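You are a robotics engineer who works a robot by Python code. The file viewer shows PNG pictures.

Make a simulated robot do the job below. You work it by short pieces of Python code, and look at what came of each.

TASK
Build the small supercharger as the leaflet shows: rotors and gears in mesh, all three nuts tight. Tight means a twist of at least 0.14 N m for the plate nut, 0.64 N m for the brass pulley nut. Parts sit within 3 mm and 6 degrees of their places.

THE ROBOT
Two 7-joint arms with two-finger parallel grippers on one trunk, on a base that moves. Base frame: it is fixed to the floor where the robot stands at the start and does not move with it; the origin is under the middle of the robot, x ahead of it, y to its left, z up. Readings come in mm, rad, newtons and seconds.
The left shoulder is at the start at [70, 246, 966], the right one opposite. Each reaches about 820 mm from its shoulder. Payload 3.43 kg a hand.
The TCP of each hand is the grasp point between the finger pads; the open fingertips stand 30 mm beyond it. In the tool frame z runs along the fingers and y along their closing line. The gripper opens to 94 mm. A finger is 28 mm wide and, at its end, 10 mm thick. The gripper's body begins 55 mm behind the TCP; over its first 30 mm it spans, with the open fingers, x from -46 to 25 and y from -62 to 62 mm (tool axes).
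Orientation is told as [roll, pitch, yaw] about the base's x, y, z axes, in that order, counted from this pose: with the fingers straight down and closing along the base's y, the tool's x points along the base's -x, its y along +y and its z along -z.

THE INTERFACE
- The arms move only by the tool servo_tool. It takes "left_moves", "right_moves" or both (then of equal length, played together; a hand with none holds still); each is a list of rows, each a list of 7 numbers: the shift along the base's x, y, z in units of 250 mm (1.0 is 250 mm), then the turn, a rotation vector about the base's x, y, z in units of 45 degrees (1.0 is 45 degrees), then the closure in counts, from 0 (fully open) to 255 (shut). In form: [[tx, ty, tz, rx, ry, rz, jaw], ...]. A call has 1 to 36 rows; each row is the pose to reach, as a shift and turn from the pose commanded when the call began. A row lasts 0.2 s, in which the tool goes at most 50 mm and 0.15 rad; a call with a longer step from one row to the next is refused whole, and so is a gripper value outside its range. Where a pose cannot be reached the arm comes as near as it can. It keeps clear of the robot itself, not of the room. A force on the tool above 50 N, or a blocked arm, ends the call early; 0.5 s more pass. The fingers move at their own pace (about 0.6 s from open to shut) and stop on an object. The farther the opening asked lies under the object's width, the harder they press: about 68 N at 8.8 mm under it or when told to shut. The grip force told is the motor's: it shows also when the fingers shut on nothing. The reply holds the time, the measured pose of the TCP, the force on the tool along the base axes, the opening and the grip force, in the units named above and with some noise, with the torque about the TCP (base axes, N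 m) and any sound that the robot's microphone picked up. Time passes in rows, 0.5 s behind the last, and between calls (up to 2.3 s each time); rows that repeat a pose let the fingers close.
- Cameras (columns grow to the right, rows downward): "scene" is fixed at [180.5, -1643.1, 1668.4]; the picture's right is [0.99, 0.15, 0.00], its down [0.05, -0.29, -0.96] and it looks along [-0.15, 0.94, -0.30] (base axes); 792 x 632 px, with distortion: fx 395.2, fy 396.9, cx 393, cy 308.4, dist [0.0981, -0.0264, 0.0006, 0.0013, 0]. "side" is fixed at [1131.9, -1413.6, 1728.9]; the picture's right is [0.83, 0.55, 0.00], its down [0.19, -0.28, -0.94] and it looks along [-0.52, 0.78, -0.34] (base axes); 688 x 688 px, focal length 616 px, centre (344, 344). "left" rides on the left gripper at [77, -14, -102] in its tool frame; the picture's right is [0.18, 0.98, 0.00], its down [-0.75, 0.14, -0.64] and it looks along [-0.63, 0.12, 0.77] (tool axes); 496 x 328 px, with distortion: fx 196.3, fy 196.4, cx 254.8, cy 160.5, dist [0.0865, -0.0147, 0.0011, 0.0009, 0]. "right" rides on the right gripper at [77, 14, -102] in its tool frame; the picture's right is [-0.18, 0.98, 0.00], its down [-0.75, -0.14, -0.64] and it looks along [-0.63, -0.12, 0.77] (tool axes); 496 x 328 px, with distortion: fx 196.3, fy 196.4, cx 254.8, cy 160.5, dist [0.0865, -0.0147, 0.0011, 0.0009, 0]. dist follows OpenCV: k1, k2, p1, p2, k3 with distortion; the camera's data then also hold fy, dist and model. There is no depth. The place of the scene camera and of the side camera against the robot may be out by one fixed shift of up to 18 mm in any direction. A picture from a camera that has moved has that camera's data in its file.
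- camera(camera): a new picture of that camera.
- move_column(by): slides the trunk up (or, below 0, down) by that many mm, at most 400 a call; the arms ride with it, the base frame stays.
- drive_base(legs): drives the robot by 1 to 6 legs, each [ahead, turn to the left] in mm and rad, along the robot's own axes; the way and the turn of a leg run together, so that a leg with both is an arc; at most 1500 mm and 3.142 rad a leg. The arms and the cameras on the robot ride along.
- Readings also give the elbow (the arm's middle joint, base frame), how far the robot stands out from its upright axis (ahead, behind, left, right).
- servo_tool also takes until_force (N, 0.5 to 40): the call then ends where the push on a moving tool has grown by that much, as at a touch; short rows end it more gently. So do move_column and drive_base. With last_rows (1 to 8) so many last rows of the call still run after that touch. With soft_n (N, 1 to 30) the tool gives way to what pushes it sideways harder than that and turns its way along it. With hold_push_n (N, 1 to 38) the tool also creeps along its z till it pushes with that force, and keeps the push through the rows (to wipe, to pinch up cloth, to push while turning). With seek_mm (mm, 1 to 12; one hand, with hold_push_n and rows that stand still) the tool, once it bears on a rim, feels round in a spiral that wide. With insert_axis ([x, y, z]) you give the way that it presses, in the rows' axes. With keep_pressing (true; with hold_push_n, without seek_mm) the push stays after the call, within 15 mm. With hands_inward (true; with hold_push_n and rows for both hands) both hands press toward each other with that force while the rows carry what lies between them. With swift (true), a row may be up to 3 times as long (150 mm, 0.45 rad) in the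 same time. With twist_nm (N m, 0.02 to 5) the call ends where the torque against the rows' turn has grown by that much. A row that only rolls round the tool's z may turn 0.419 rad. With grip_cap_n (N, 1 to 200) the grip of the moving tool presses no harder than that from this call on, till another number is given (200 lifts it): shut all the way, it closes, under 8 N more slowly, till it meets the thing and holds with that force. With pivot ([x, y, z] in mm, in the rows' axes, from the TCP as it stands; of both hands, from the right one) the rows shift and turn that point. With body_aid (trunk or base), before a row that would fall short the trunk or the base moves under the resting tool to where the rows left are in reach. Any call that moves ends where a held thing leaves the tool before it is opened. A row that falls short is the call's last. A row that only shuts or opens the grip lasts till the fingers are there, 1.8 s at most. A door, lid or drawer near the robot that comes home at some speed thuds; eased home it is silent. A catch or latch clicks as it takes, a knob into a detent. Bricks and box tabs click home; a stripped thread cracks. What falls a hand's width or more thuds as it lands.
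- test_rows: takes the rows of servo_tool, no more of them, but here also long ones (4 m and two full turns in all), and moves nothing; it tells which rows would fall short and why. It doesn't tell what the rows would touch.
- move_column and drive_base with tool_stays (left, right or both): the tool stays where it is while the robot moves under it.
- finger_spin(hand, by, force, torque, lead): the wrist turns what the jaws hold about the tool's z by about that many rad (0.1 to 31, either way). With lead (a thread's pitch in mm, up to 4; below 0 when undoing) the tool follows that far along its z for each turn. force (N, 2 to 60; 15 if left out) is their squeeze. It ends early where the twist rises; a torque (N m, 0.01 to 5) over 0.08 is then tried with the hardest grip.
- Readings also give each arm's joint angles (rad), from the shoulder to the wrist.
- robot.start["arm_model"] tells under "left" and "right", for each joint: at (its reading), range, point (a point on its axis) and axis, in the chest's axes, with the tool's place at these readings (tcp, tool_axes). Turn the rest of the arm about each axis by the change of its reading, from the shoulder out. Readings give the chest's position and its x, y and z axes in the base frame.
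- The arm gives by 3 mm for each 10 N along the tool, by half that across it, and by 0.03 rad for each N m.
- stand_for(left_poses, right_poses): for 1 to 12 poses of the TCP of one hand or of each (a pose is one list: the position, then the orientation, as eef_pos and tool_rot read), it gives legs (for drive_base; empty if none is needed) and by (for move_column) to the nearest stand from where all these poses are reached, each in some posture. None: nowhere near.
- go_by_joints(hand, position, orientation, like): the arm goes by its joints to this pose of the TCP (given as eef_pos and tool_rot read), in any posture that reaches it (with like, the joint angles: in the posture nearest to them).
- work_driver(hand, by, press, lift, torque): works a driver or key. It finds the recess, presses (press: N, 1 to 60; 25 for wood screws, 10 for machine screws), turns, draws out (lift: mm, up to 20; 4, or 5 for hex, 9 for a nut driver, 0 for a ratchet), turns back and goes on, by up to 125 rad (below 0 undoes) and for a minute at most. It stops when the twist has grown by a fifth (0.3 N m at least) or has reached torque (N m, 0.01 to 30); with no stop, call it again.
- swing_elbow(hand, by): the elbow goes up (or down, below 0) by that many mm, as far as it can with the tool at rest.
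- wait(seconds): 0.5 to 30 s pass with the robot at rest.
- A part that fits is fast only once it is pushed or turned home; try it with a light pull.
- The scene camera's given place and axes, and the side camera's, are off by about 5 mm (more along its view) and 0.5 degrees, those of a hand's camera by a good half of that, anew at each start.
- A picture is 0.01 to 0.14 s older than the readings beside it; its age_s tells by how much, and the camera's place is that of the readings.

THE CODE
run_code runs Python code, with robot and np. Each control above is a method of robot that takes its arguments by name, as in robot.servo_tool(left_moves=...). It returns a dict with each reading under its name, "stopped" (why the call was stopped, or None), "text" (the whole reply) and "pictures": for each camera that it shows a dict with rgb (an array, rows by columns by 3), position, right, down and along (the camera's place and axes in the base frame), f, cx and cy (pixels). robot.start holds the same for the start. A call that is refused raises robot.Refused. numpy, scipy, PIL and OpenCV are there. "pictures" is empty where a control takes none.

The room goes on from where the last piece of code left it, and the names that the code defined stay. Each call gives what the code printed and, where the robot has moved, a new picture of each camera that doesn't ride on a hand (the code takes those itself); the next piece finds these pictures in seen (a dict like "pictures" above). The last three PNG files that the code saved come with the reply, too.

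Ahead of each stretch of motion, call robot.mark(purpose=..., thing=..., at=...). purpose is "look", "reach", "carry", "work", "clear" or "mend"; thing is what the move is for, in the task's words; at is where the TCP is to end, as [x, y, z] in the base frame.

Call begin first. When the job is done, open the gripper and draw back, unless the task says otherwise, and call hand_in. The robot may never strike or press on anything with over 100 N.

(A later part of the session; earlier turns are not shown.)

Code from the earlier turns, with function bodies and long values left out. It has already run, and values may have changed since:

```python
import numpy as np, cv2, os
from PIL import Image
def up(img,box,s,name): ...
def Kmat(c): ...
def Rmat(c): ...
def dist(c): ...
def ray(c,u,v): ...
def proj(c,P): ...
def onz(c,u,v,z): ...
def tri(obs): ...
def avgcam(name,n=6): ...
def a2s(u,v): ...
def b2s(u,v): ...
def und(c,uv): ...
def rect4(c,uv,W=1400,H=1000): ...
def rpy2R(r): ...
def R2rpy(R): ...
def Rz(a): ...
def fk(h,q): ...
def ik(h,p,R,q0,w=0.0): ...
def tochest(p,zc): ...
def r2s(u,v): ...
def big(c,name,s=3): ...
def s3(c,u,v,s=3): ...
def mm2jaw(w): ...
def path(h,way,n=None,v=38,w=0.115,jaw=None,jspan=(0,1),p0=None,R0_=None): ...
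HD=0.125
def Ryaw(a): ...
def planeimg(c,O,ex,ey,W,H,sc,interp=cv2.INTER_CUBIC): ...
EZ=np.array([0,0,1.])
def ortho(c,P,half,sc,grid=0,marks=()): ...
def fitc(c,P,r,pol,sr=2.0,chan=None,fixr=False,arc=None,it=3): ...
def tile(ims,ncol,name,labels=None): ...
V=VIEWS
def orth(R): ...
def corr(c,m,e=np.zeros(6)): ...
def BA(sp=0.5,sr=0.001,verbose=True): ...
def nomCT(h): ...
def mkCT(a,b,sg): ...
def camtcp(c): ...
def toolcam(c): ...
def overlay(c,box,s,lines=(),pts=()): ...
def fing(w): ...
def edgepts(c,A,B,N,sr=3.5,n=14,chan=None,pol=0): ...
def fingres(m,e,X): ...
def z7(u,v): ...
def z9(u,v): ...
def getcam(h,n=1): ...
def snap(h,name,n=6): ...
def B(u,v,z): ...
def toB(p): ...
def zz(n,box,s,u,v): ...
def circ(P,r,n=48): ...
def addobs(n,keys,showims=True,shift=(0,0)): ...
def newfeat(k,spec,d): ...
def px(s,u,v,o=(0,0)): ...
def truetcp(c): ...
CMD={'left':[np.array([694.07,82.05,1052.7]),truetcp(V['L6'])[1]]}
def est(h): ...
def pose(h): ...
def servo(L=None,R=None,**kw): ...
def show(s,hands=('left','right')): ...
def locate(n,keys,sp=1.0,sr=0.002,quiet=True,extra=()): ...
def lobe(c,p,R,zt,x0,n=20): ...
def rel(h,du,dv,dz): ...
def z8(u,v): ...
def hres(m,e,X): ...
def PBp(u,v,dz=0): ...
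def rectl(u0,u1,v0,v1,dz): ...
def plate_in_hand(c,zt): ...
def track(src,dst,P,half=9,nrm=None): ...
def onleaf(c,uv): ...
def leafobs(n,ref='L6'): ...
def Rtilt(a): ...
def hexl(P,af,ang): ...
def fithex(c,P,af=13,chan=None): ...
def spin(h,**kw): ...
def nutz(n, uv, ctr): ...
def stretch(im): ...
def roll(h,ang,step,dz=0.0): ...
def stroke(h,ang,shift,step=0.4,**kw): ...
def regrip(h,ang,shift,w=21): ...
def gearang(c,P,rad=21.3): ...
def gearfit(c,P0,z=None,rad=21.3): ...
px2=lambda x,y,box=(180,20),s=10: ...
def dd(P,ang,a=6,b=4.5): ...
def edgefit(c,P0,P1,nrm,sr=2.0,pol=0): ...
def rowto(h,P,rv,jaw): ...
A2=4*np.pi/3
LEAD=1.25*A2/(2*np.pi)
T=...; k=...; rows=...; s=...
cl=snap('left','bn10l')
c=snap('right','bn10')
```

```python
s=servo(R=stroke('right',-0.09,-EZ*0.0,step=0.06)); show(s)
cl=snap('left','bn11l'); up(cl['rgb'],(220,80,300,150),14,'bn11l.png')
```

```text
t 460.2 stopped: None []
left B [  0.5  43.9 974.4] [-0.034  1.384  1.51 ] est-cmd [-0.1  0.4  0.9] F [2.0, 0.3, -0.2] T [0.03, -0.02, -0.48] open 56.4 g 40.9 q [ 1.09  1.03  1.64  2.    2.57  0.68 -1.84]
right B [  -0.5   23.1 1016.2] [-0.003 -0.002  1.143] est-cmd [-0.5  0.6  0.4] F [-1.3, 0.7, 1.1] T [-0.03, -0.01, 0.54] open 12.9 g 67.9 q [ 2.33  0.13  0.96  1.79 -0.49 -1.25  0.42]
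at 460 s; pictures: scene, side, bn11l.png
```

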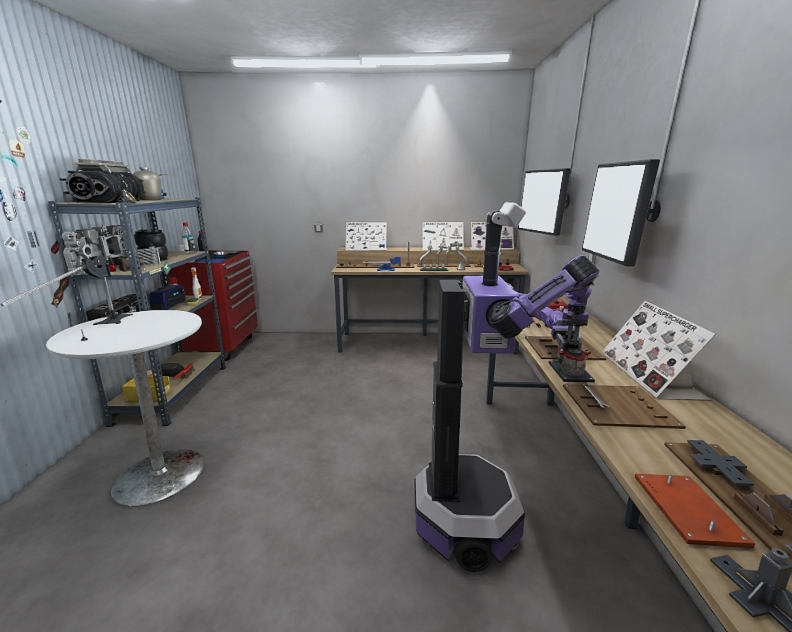

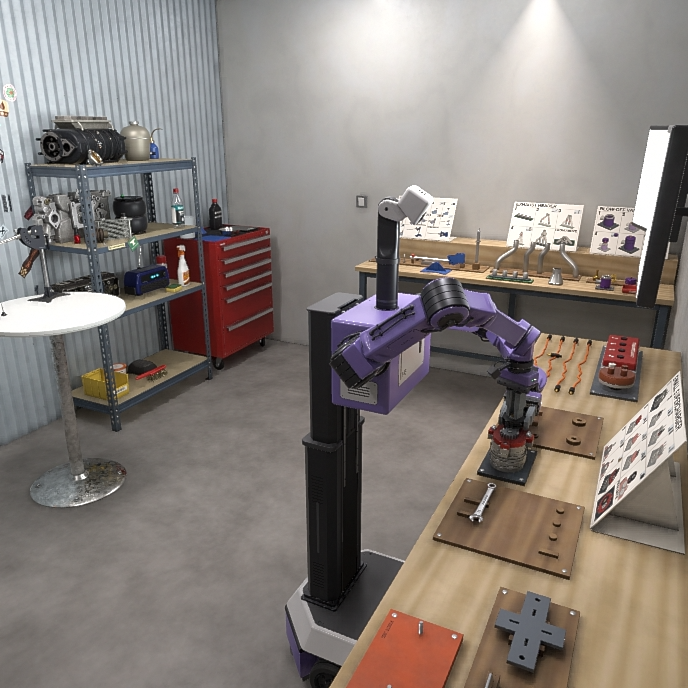

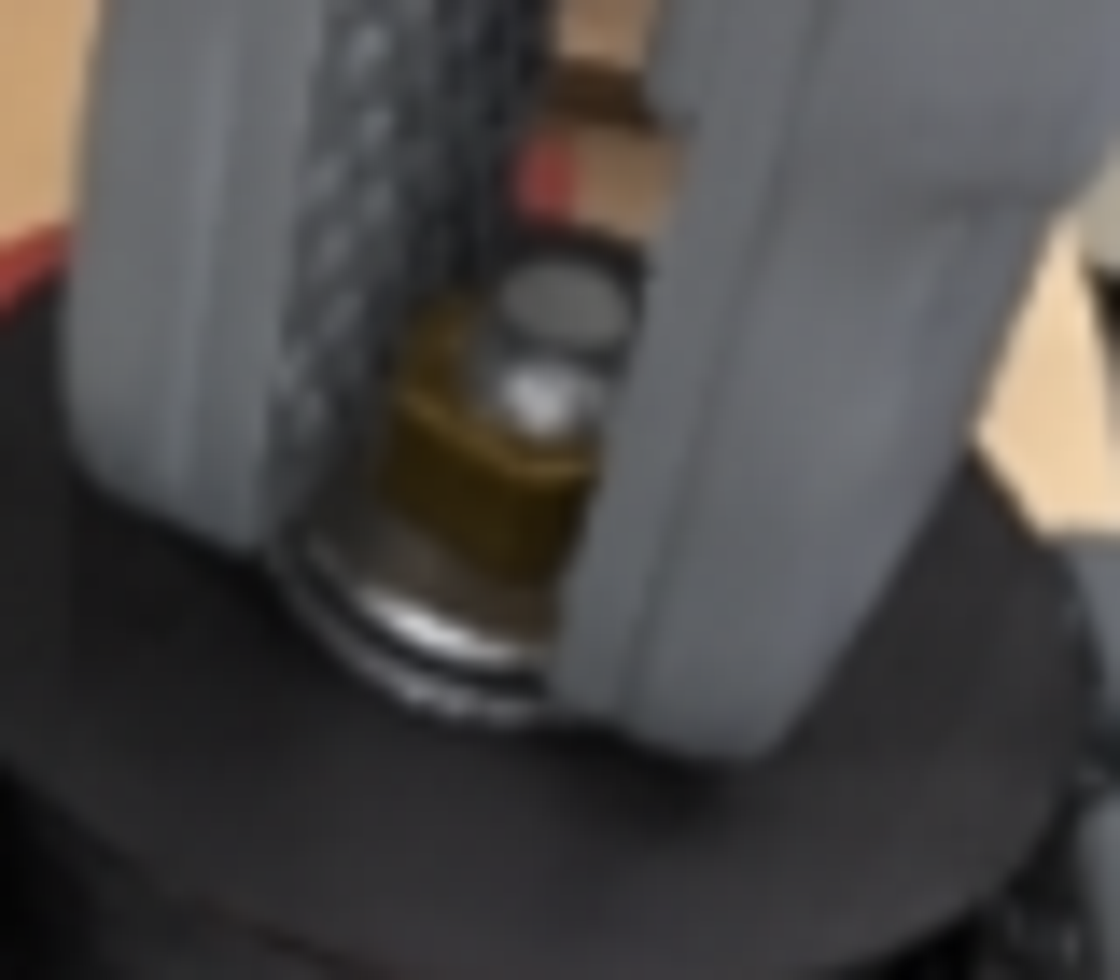

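```python
names=[n for n in V if isinstance(V[n],dict) and 'position' in V[n]]
good=[]
for n in names:
    c=V[n]
    try:
        a=proj(c,B(-6,-175,872))[0]; b=proj(c,B(-6,-325,872))[0]
    except Exception as e: continue
    H,Wd=c['rgb'].shape[:2]
    ins=lambda q,P:(8<q[0]<Wd-8 and 8<q[1]<H*0.62) and (P-c['position'])@c['along']>30
    ia,ib=ins(a,B(-6,-175,872)),ins(b,B(-6,-325,872))
    if ia or ib: print(n,c.get('hand'),toB(c['position']).round(0),'ring',a.round(0) if ia else None,round(np.linalg.norm(B(-6,-175,872)-c['position'])),'open',b.round(0) if ib else None,round(np.linalg.norm(B(-6,-325,872)-c['position'])))
```

```text
LC0 left [-503.  137. 1262.] ring [141. 199.] 705 open [ 86. 197.] 783
LC1 left [-238.  143. 1261.] ring [ 75. 100.] 554 open None 652
RC0 right [-447. -100. 1336.] ring [274. 172.] 645 open [231. 182.] 679
RC1 right [-152.  -85. 1337.] ring [228.  84.] 495 open [167.  95.] 543
R3 right [ -72.    4. 1124.] ring [125.  91.] 316 open [ 13. 109.] 419
L11 left [ -76.  -33. 1151.] ring [125.  38.] 321 open None 410
L12 left [ -74.  -35. 1144.] ring [123.  37.] 314 open None 404
L13 left [ -73.  -35. 1082.] ring [87. 47.] 261 open None 364
L16 left [ -72.  -78. 1087.] ring [143.  55.] 245 open None 334
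L17 left [ -75.  -76. 1070.] ring [134.  62.] 232 open None 325
L27 left [  12.  229. 1055.] ring [254.  64.] 444 open [256.  35.] 583
R8 right [ -28.   12. 1098.] ring [76. 58.] 294 open None 406
L28 left [  11.  228. 1055.] ring [254.  63.] 443 open [256.  34.] 583
R9 right [ -28.   12. 1084.] ring [66. 62.] 284 open None 399
L29 left [  12.  228. 1055.] ring [254.  64.] 443 open [256.  35.] 583
R10 right [ -28.   16. 1081.] ring [69. 72.] 284 open None 401
L30 left [  12.  228. 1055.] ring [254.  64.] 443 open [256.  35.] 583
R11 right [ 117.  -29. 1077.] ring [456.  61.] 281 open None 381
L31 left [  12.  228. 1055.] ring [254.  64.] 443 open [256.  35.] 583
R12 right [ -28.   -2. 1077.] ring [37. 11.] 269 open None 383
L32 left [  12.  228. 1055.] ring [254.  64.] 443 open [256.  35.] 583
L33 left [  12.  228. 1055.] ring [254.  64.] 443 open [256.  35.] 583
L34 left [  12.  228. 1055.] ring [254.  64.] 443 open [256.  35.] 583
R17 right [ -82.   71. 1085.] ring [234. 194.] 334 open None 456
R18 right [ -82.   69. 1082.] ring [234. 195.] 331 open None 453
L35 left [  12.  227. 1055.] ring [254.  64.] 443 open [256.  35.] 582
L36 left [  12.  228. 1055.] ring [254.  64.] 443 open [256.  35.] 582
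R20 right [  50. -328. 1001.] ring [340. 188.] 208 open None 140
L37 left [  10.  228. 1056.] ring [253.  64.] 443 open [255.  35.] 583
R21 right [  86. -324. 1019.] ring [378. 165.] 229 open None 173
R22 right [  86. -324. 1019.] ring [378. 165.] 229 open None 173
L38 left [  11.  227. 1054.] ring [254.  64.] 442 open [256.  35.] 582
r0 right [  85. -324. 1019.] ring [378. 165.] 229 open None 173
gb1 right [  87. -251. 1015.] ring [392. 105.] 187 open None 186
gb2 right [  86. -253.  993.] ring [406. 122.] 171 open None 169
gb3l left [  11.  228. 1054.] ring [254.  64.] 443 open [256.  35.] 582
gb4l left [  11.  228. 1054.] ring [254.  64.] 442 open [256.  35.] 582
gb5l left [  11.  227. 1054.] ring [254.  64.] 442 open [256.  35.] 582
ga1l left [  11.  227. 1054.] ring [254.  64.] 442 open [256.  35.] 582
ga3l left [  11.  228. 1054.] ring [254.  64.] 442 open [256.  35.] 582
ga4l left [  11.  227. 1054.] ring [254.  64.] 442 open [256.  35.] 582
pu1 right [  72. -409. 1031.] ring None 293 open [367. 101.] 196
pu1l left [  11.  227. 1054.] ring [254.  64.] 442 open [256.  35.] 582
pu2 right [  73. -411.  995.] ring None 278 open [392. 125.] 170
pu3l left [  11.  228. 1054.] ring [254.  64.] 442 open [256.  35.] 582
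pu4l left [  11.  228. 1054.] ring [254.  64.] 443 open [256.  35.] 583
wa1l left [  11.  227. 1054.] ring [254.  64.] 442 open [256.  35.] 582
wa5l left [  11.  228. 1054.] ring [254.  64.] 442 open [256.  35.] 582
wa6l left [  11.  228. 1054.] ring [254.  64.] 442 open [256.  35.] 582
wa7l left [  11.  228. 1054.] ring [254.  64.] 442 open [256.  35.] 582
br1 right [ 183. -362. 1019.] ring None 304 open [462. 134.] 243
br4 right [ 184. -361.  999.] ring None 295 open [486. 148.] 232
l1 left [  11.  228. 1054.] ring [254.  63.] 442 open [256.  34.] 582
l2 left [  12.  153. 1066.] ring [251.  89.] 381 open [254.  53.] 516
l3 left [  13.  128. 1067.] ring [251.  99.] 360 open [254.  59.] 493
bn1 right [  73.   43. 1138.] ring [389. 114.] 354 open [481. 138.] 462
bn1l left [  13.  128. 1067.] ring [251.  99.] 361 open [254.  59.] 493
bn2 right [  71.   43. 1127.] ring [394. 117.] 344 open None 454
bn2l left [  13.  128. 1067.] ring [251.  98.] 360 open [254.  59.] 493
bn3 right [  72.   43. 1123.] ring [395. 119.] 341 open None 452
bn4 right [ -57.   75. 1120.] ring [168. 160.] 356 open [127. 202.] 474
bn4l left [  13.  128. 1067.] ring [251.  98.] 361 open [254.  59.] 493
bn5 right [  73.   45. 1122.] ring [394. 119.] 342 open None 453
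bn6 right [ -56.   75. 1119.] ring [168. 161.] 355 open [127. 203.] 473
bn7 right [ -56.   74. 1117.] ring [166. 162.] 353 open None 471
bn7l left [  13.  128. 1067.] ring [251.  99.] 361 open [254.  59.] 493
bn8 right [ -66.   60. 1116.] ring [139. 144.] 344 open [ 76. 182.] 460
bn8l left [  14.  129. 1065.] ring [251.  97.] 361 open [254.  58.] 494
bn9l left [  15.  129. 1066.] ring [250.  98.] 362 open [252.  58.] 495
bn10l left [  16.  130. 1066.] ring [248.  97.] 362 open [250.  58.] 495
bn11l left [  16.  130. 1066.] ring [249.  97.] 362 open [250.  58.] 495
at 460 s; pictures: none, as the robot has not moved
```

```python
ims=[ortho(V[n],B(-10,-250,873),(115,35),8,grid=10) for n in ['gb1','R20','pu2','bn1']]
tile(ims[:2],1,'o.png'); tile(ims[2:],1,'o2.png')
def crop(n,P,r=22,s=14):
    c=V[n]; x,y=proj(c,P)[0]; x=int(x);y=int(y)
    return np.array(Image.fromarray(c['rgb']).crop((x-r,y-r,x+r,y+r)).resize((2*r*s,2*r*s),Image.BICUBIC))
tile([crop('gb1',B(-6,-168,872)),crop('gb2',B(-6,-168,872)),crop('bn1',B(-6,-168,872)),crop('pu1',B(-6,-330,872)),crop('pu2',B(-6,-330,872)),crop('bn8',B(-6,-168,872))],3,'o3.png')
```

```text
at 460 s; pictures: o.png, o2.png, o3.png
```

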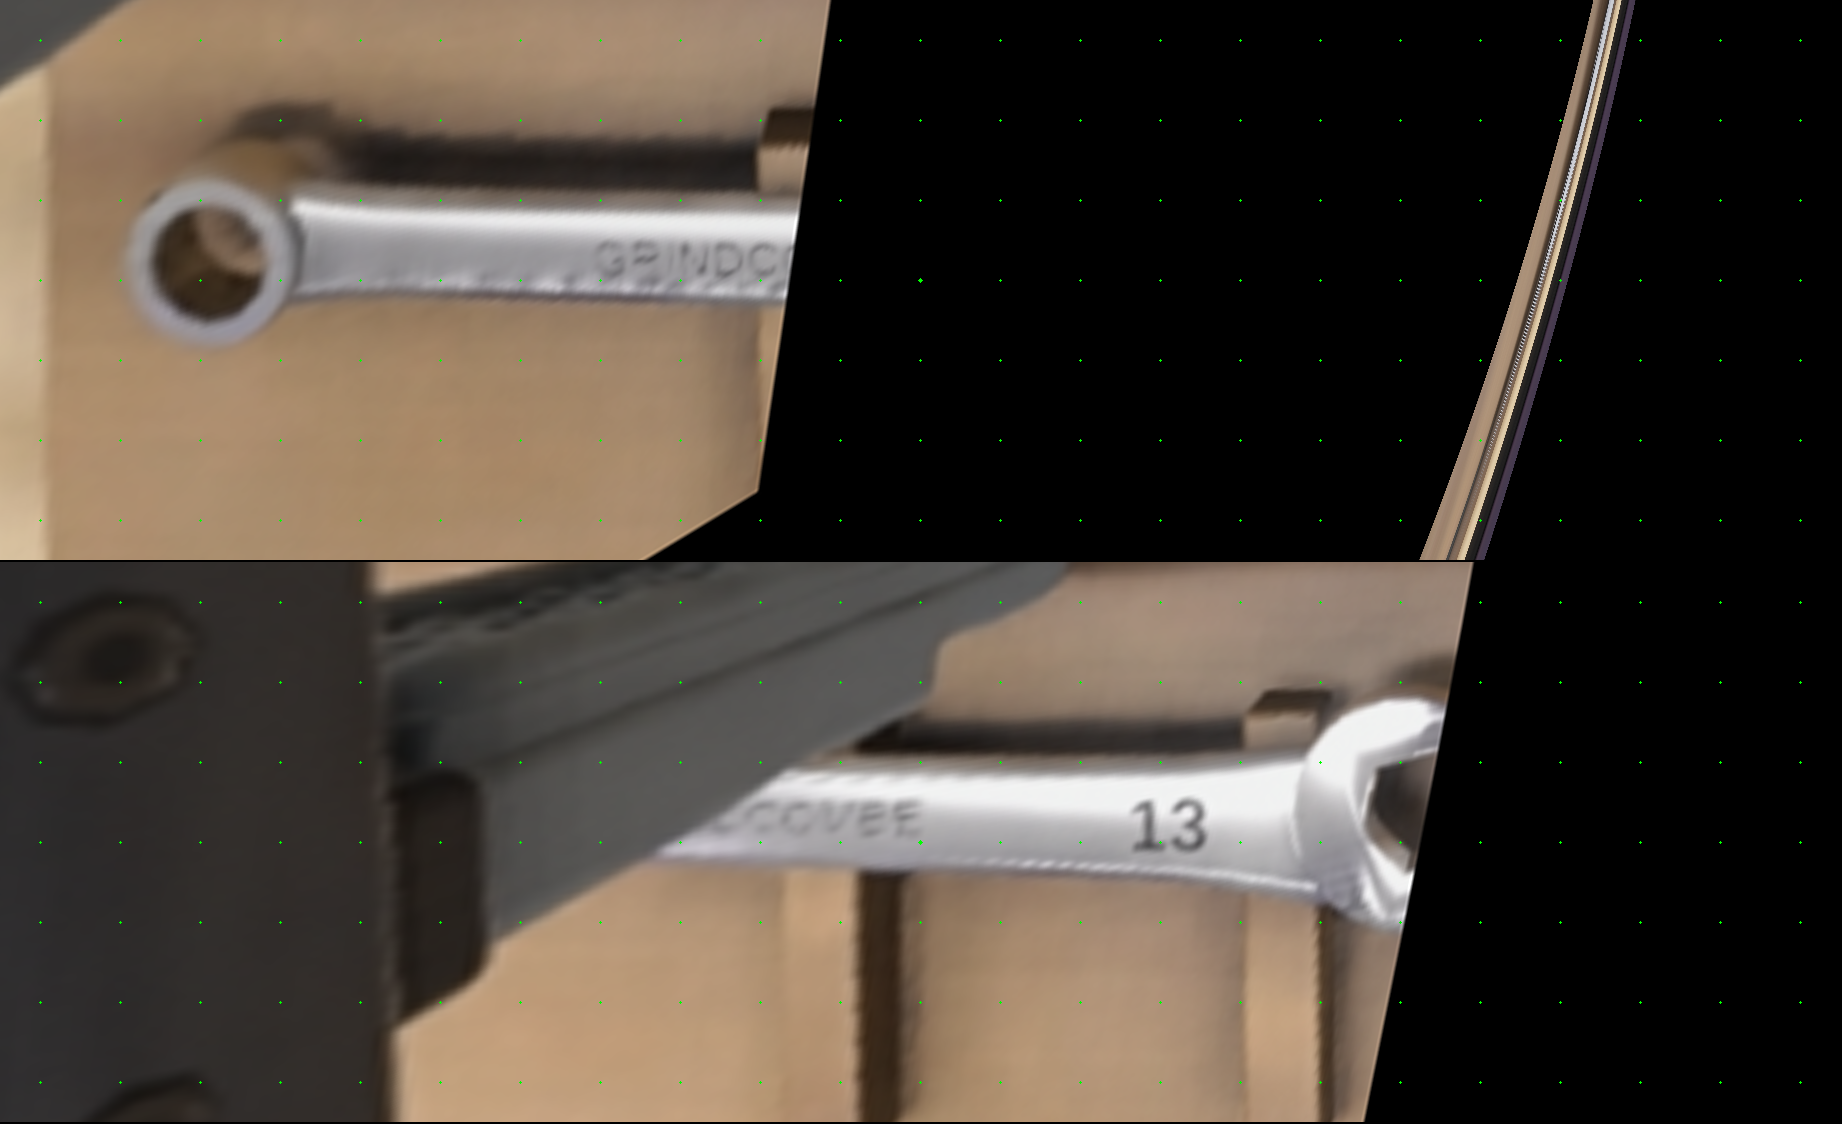

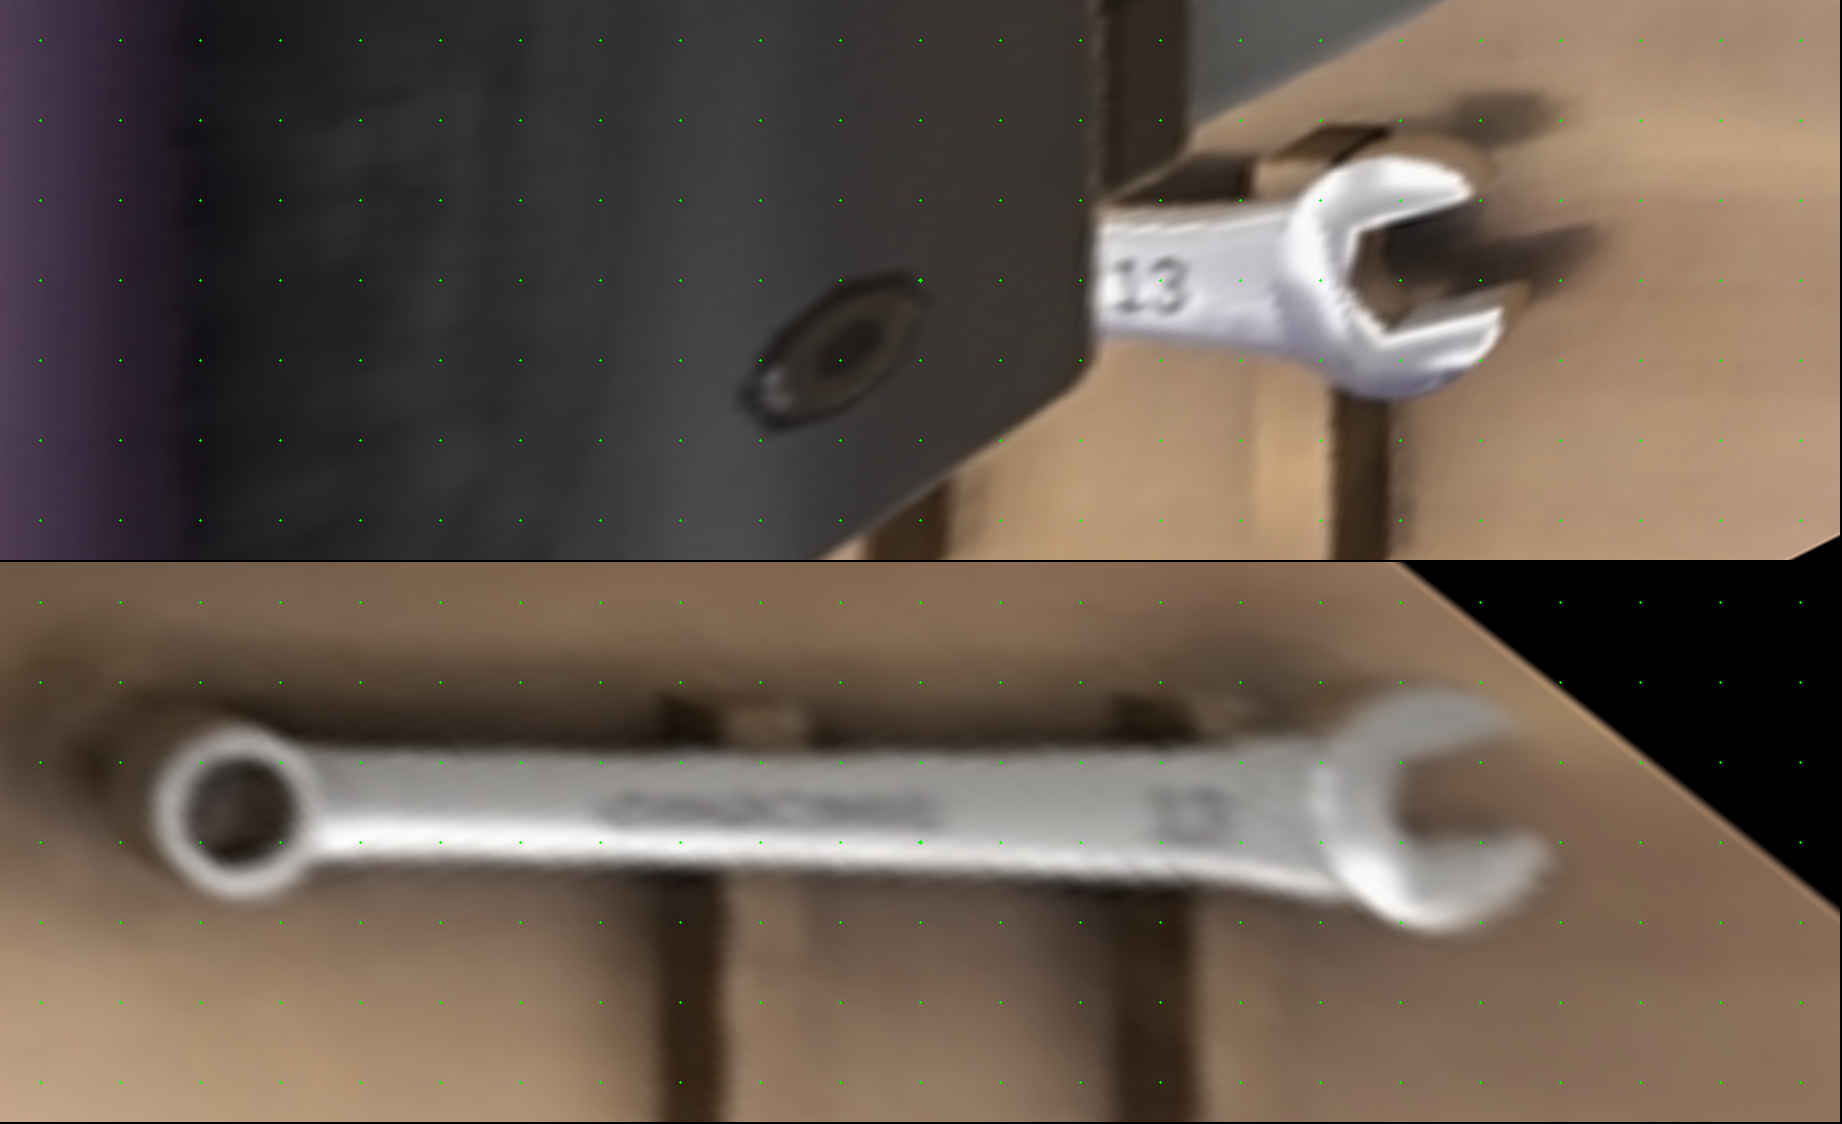

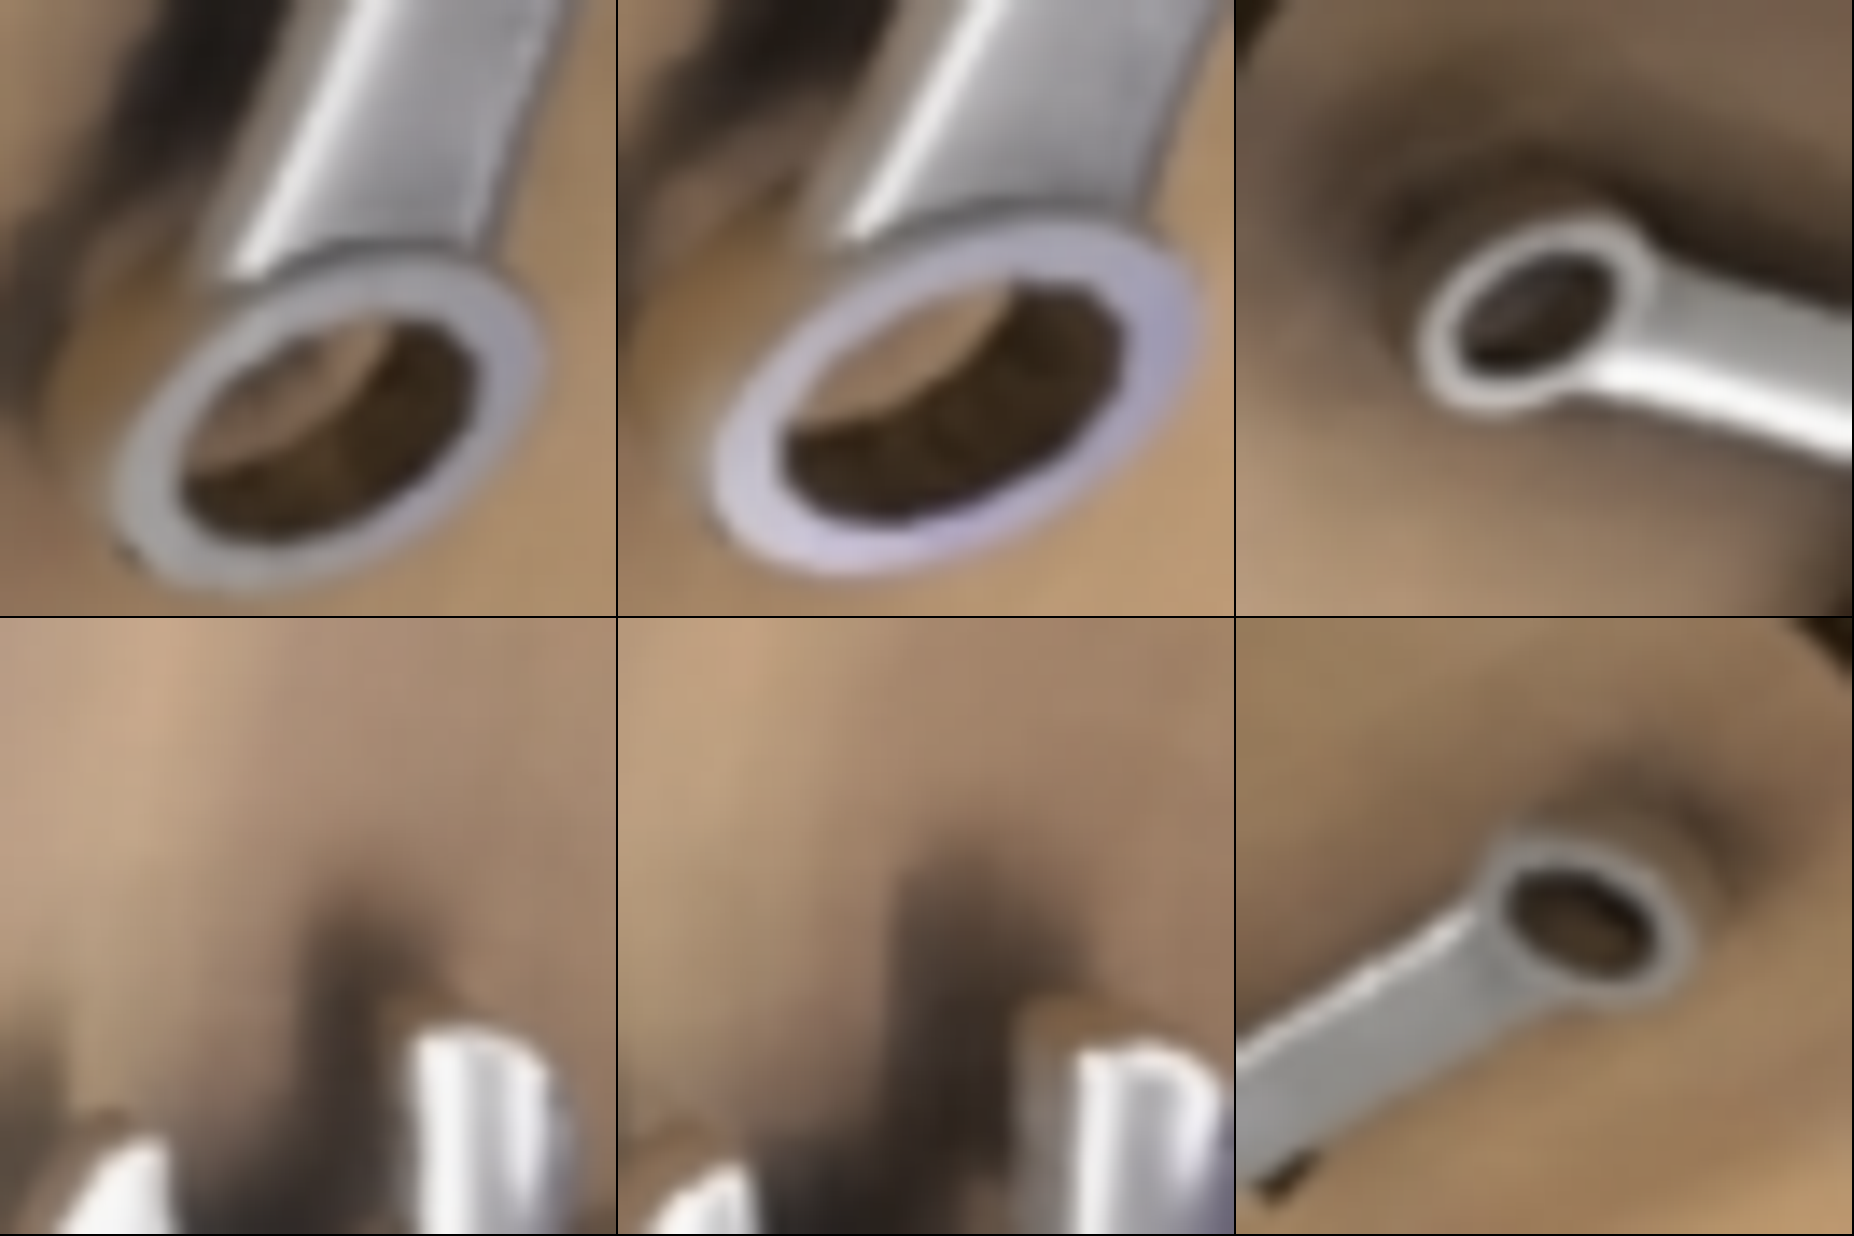

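```python
locate('bn8',['dwL','b_nR','dwR'])
def trip(items):
    A=np.zeros((3,3)); b=np.zeros(3)
    for n,P in items:
        c=V[n]; o=c['position']; d=P-o; w=1/(d@d); d=d/np.linalg.norm(d); M=(np.eye(3)-np.outer(d,d))*w; A+=M; b+=M@o
    X=np.linalg.solve(A,b); return X,[round(float(np.linalg.norm(np.cross(X-V[n]['position'],(P-V[n]['position'])/np.linalg.norm(P-V[n]['position'])))),2) for n,P in items]
it=[]
for n,g in [('gb1',(-7.7,-161.3)),('gb2',(-8,-161)),('r0',(-7.5,-160.5)),('bn1',(-6.3,-165)),('bn8',(-4,-165))]:
    q,r,res=fitc(V[n],B(*g,873),7.2,-1,sr=2.5); print(n,toB(q).round(2),round(r,2),round(res,2)); it.append((n,q))
X,res=trip([it[i] for i in (0,1,3,4)]); print('ring top',toB(X),res)
oo=lambda x,y:B(-10+35-y/8,-250+115-x/8,873)
X,res=trip([('R20',oo(1170,825-562)),('pu2',oo(1150,285)),('bn1',oo(1190,815-562))]); print('13 mark',toB(X),res)
X,res=trip([('gb1',oo(610,258)),('bn1',oo(615,808-562))]); print('G mark',toB(X),res)
ims=[ortho(V[n],B(-10,-310,872.5),(28,22),14,grid=5) for n in ['pu1','pu2','wa1','br1','bn1','l3']]
tile(ims[:4],2,'o.png')
```

```text
bn8 TCP B [   0.2    21.63 1016.  ] [ 0.0038 -0.0021 -0.354 ] vs cmd [ 0.17 -0.83  0.15] [('dwL', 5.3, [-0.1, -0.1]), ('b_nR', 4.9, [0.2, -0.9]), ('dwR', 5.2, [0.1, 0.3])]
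gb1 [  -7.83 -161.1   873.  ] 7.19 0.07
gb2 [  -7.85 -163.15  873.  ] 7.24 0.06
r0 [  -9.02 -158.57  873.  ] 6.93 0.07
bn1 [  -6.32 -165.04  873.  ] 6.99 0.08
bn8 [  -4.77 -166.16  873.  ] 7.05 0.07
ring top [  -5.99220825 -163.79892139  875.36156473] [1.03, 0.96, 0.56, 0.61]
13 mark [  -7.22992086 -282.18918664  875.71528863] [0.53, 1.27, 1.6]
G mark [  -6.32629469 -211.51973501  874.04409366] [0.2, 0.9]
at 460 s; pictures: o.png
```

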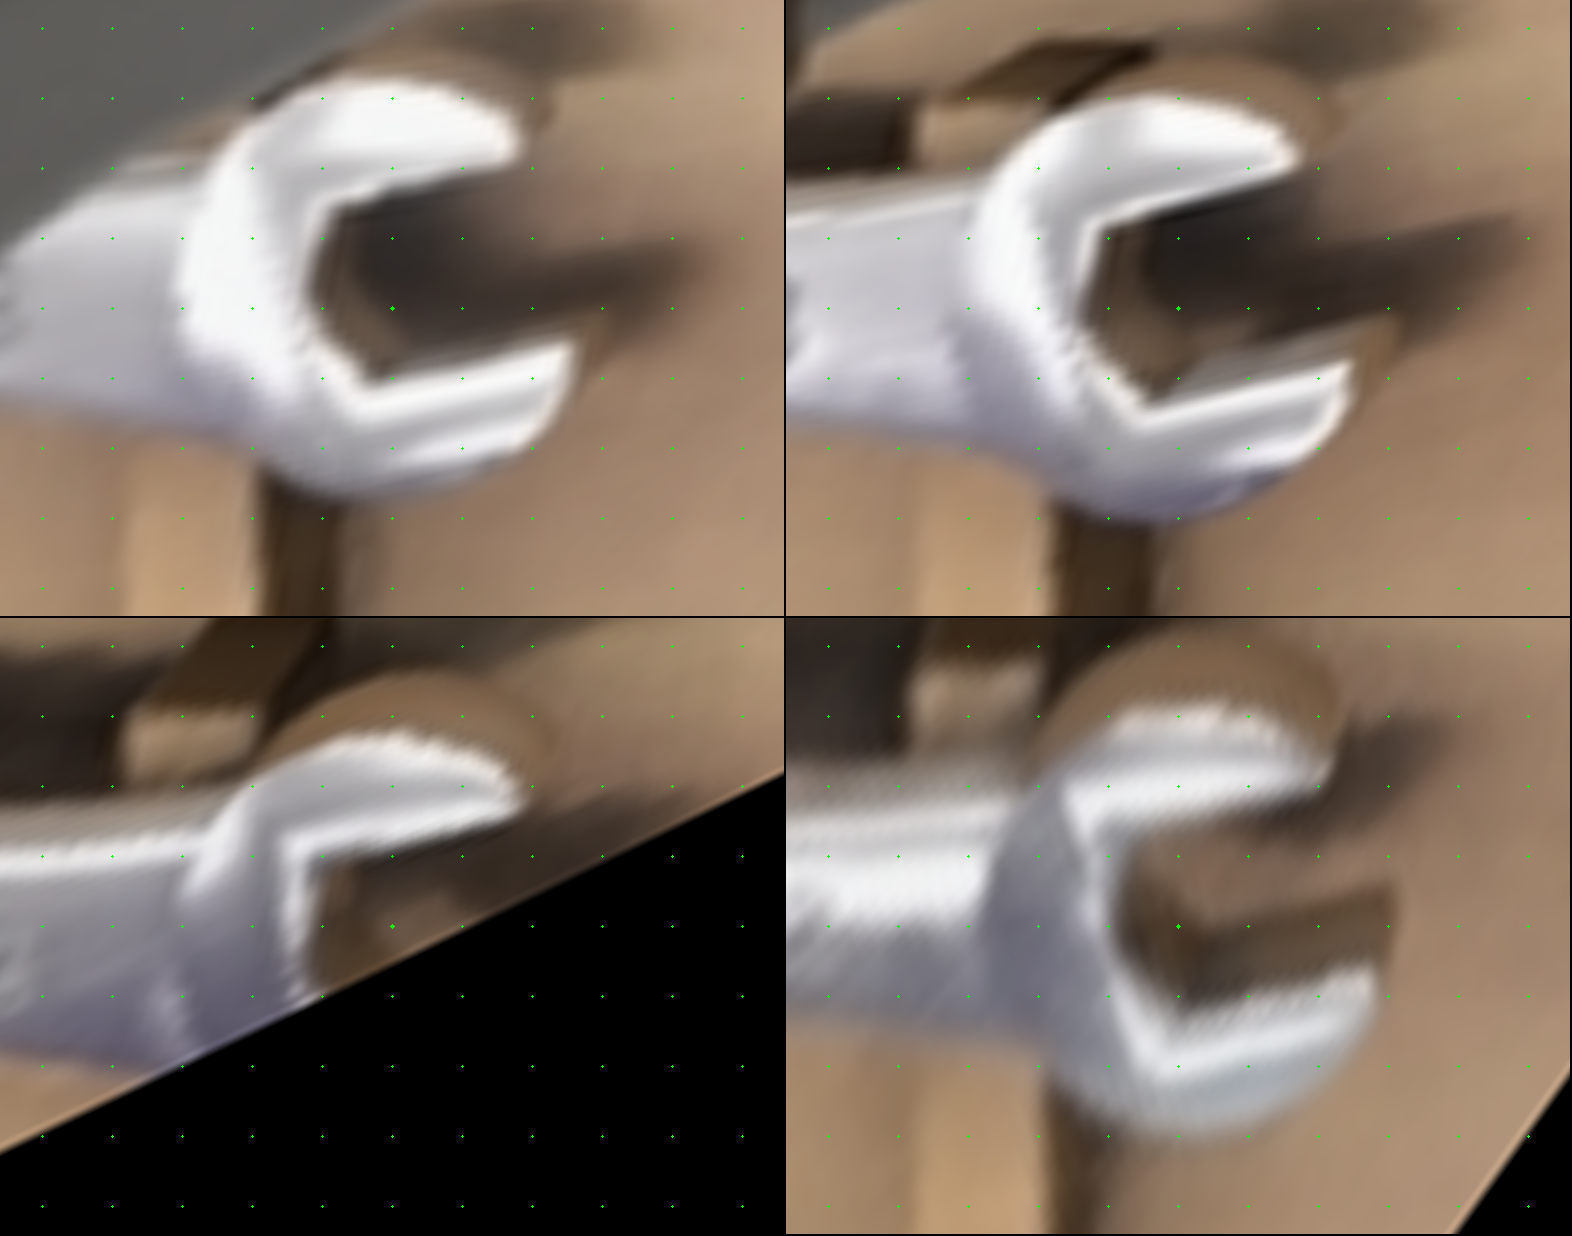

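```python
CMD['right']=[est('right')[0],Ryaw(HD+1.135)]
robot.mark(purpose='clear',thing='brass nut',at=[float(x) for x in B(0,22,1036)])
jo=mm2jaw(25)
s=servo(R=[[0.,0,0,0,0,0,jo]]+path('right',[(rel('right',0,0,20),None)],v=10,jaw=jo,jspan=(-1,0)))
show(s)
c=snap('right','wr0'); up(c['rgb'],(210,70,300,160),12,'wr0.png')
robot.mark(purpose='reach',thing='wrench',at=[float(x) for x in B(-7,-265,896)])
YW=Ryaw(HD+np.pi/2-0.01)
s=servo(R=path('right',[(B(0,-15,1042),Ryaw(HD+1.2)),(B(-4,-150,1018),Ryaw(HD+1.45)),(B(-7,-255,958),YW),(B(-7,-265,922),YW)],v=30,jaw=mm2jaw(27)))
show(s)
c=snap('right','wr1'); big(c,'wr1.png',3)
cl=snap('left','wr1l'); up(cl['rgb'],(220,80,300,150),14,'wr1l.png')
```

```text
t 461.8 stopped: None []
left B [ -0.3  43.3 974.6] [-0.033  1.384  1.528] est-cmd [-0.9 -0.2  1.1] F [0.8, 1.0, -0.2] T [-0.02, -0.01, 0.0] open 56.4 g 41.1 q [ 1.09  1.04  1.64  2.02  2.57  0.65 -1.83]
right B [   0.1   22.3 1036.1] [-0.011 -0.006  1.124] est-cmd [ 0.6 -0.7 -0.1] F [-0.1, -0.5, 0.6] T [0.0, -0.02, 0.0] open 25.0 g 0.1 q [ 2.35  0.15  0.98  1.79 -0.46 -1.3   0.45]
t 465.1 stopped: None []
left B [ -0.3  43.3 974.6] [-0.032  1.385  1.528] est-cmd [-0.9 -0.2  1.1] F [0.2, -0.3, -0.3] T [-0.03, 0.02, 0.01] open 56.4 g 40.8 q [ 1.09  1.04  1.64  2.02  2.57  0.65 -1.83]
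right B [  -5.9 -266.8  921.9] [-0.009 -0.005  1.556] est-cmd [ 1.1 -1.8 -0.1] F [0.4, 0.3, 0.5] T [-0.02, 0.0, -0.03] open 26.2 g 0.0 q [ 2.31  1.09  0.59  2.16 -1.08 -1.35 -0.29]
at 465 s; pictures: scene, side, wr0.png, wr1.png, wr1l.png
```

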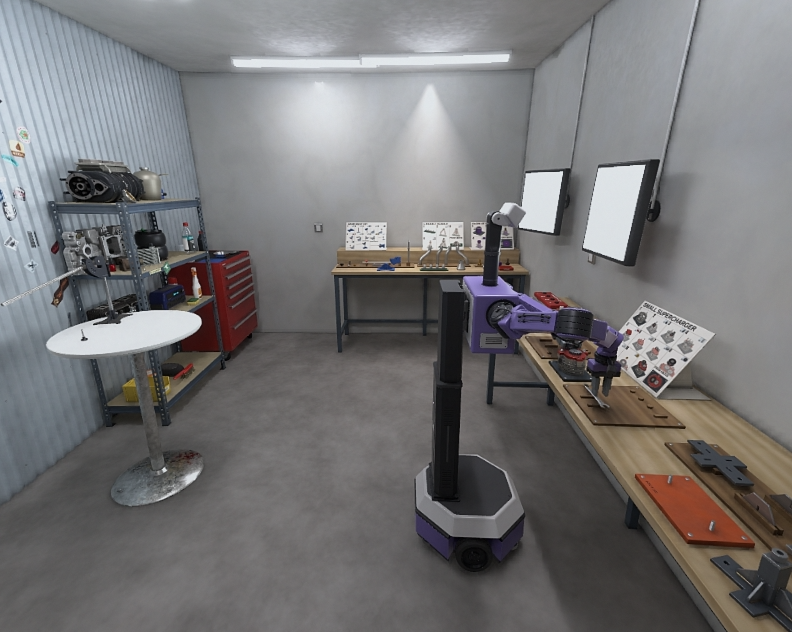

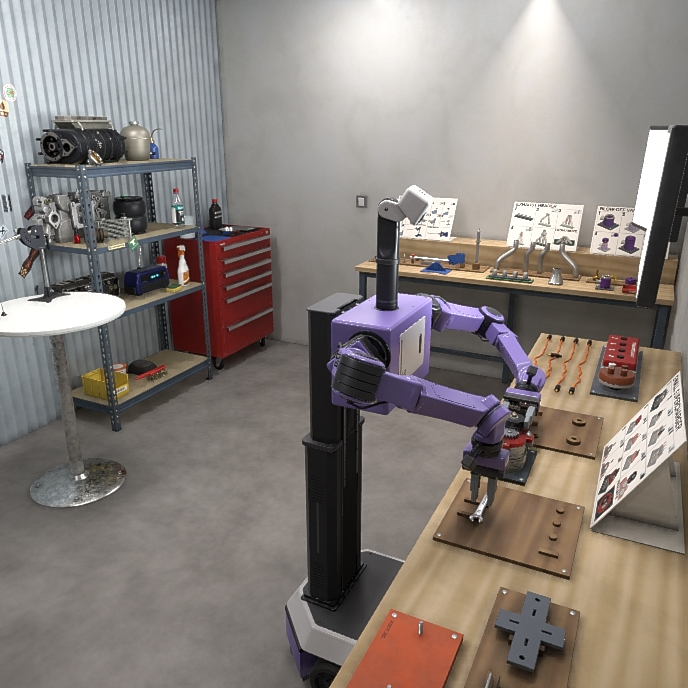

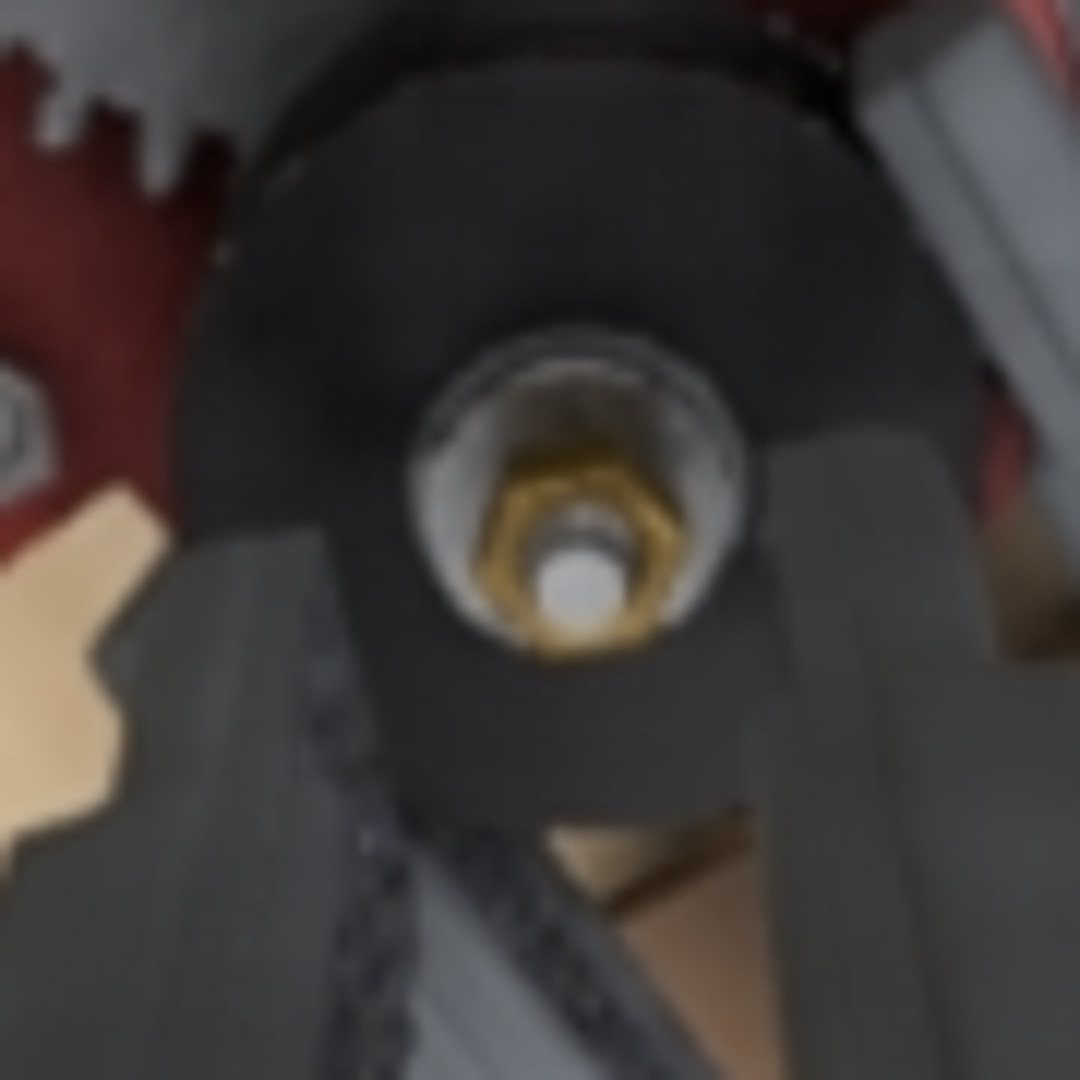

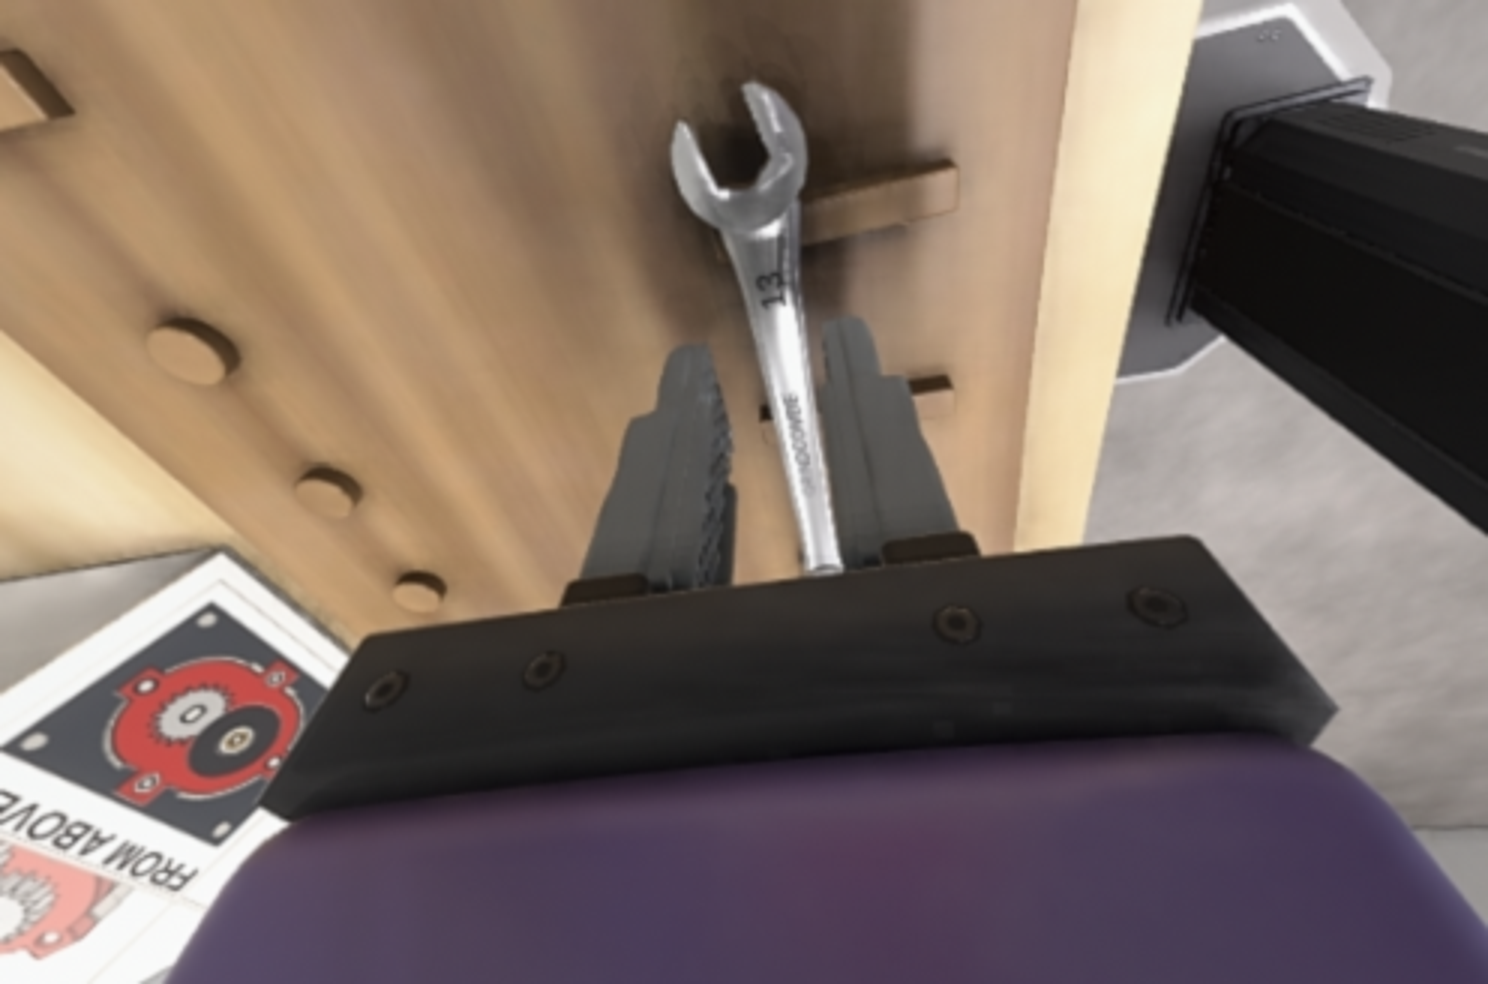

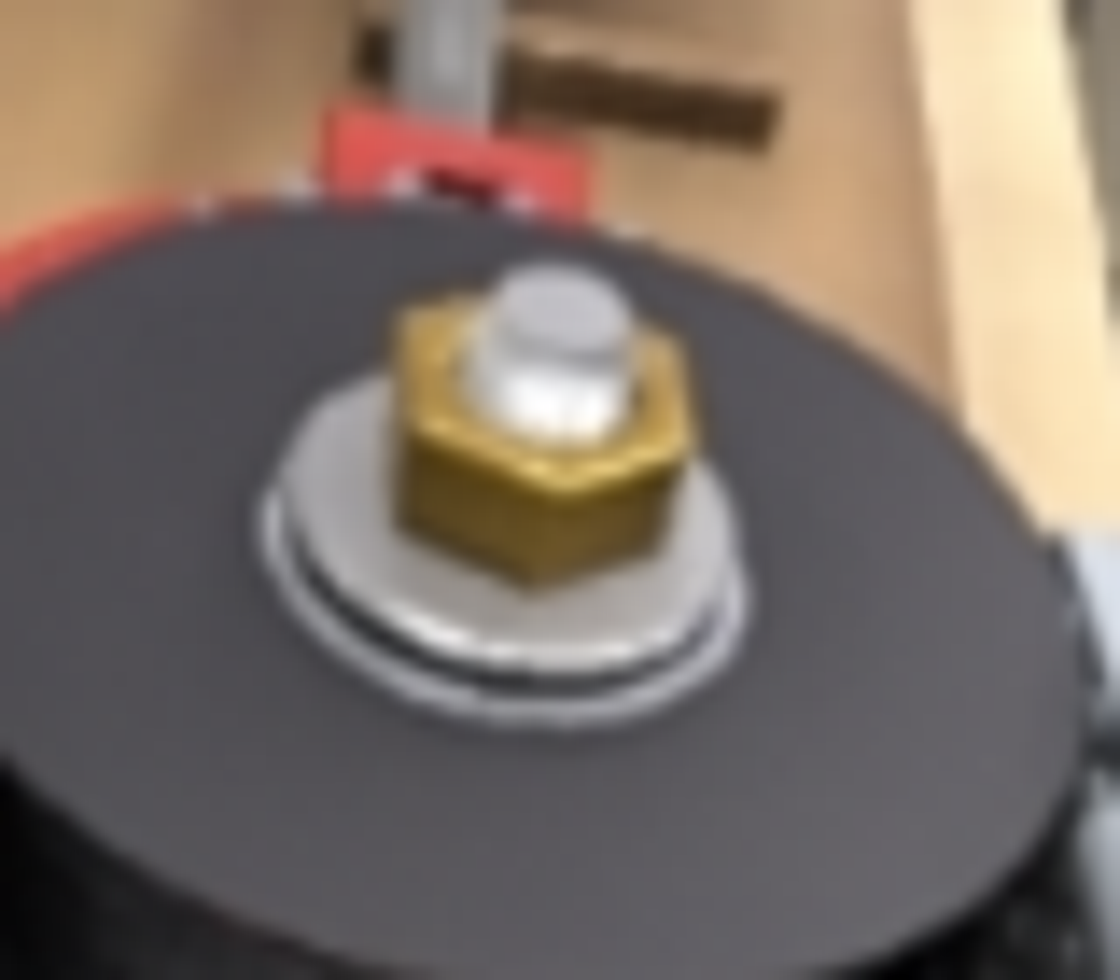

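```python
c=V['wr0']; big(c,'b.png',3)
p,R=locate('wr0',['studN'],extra=[])
NUT=B(0,22,990.9)
for n in ['wa6','bn8','bn10','wr0']:
    print(n,'right gear tooth',round(gearang(V[n],B(0.2,-21.9,958.8)),2))
c=V['wr1']
tile([ortho(V['wr0'],NUT,14,30,grid=2),ortho(V['wr1l'],NUT,14,30,grid=2)],2,'o.png')
Image.fromarray(ortho(c,B(-7,-270,875),(65,28),14,grid=5)).save('o2.png')
print(toB(truetcp(c)[0]))
```

```text
wr0 TCP B [  -0.01   22.15 1036.04] [-0.0095 -0.0068  1.1238] vs cmd [  6.99 287.15 114.04] [('studN', 2.9, [-0.0, -0.0])]
wa6 right gear tooth -0.86
bn8 right gear tooth 1.66
bn10 right gear tooth 2.71
wr0 right gear tooth 0.93
[  -6.22973183 -266.58073105  921.4348775 ]
at 465 s; pictures: b.png, o.png, o2.png
```

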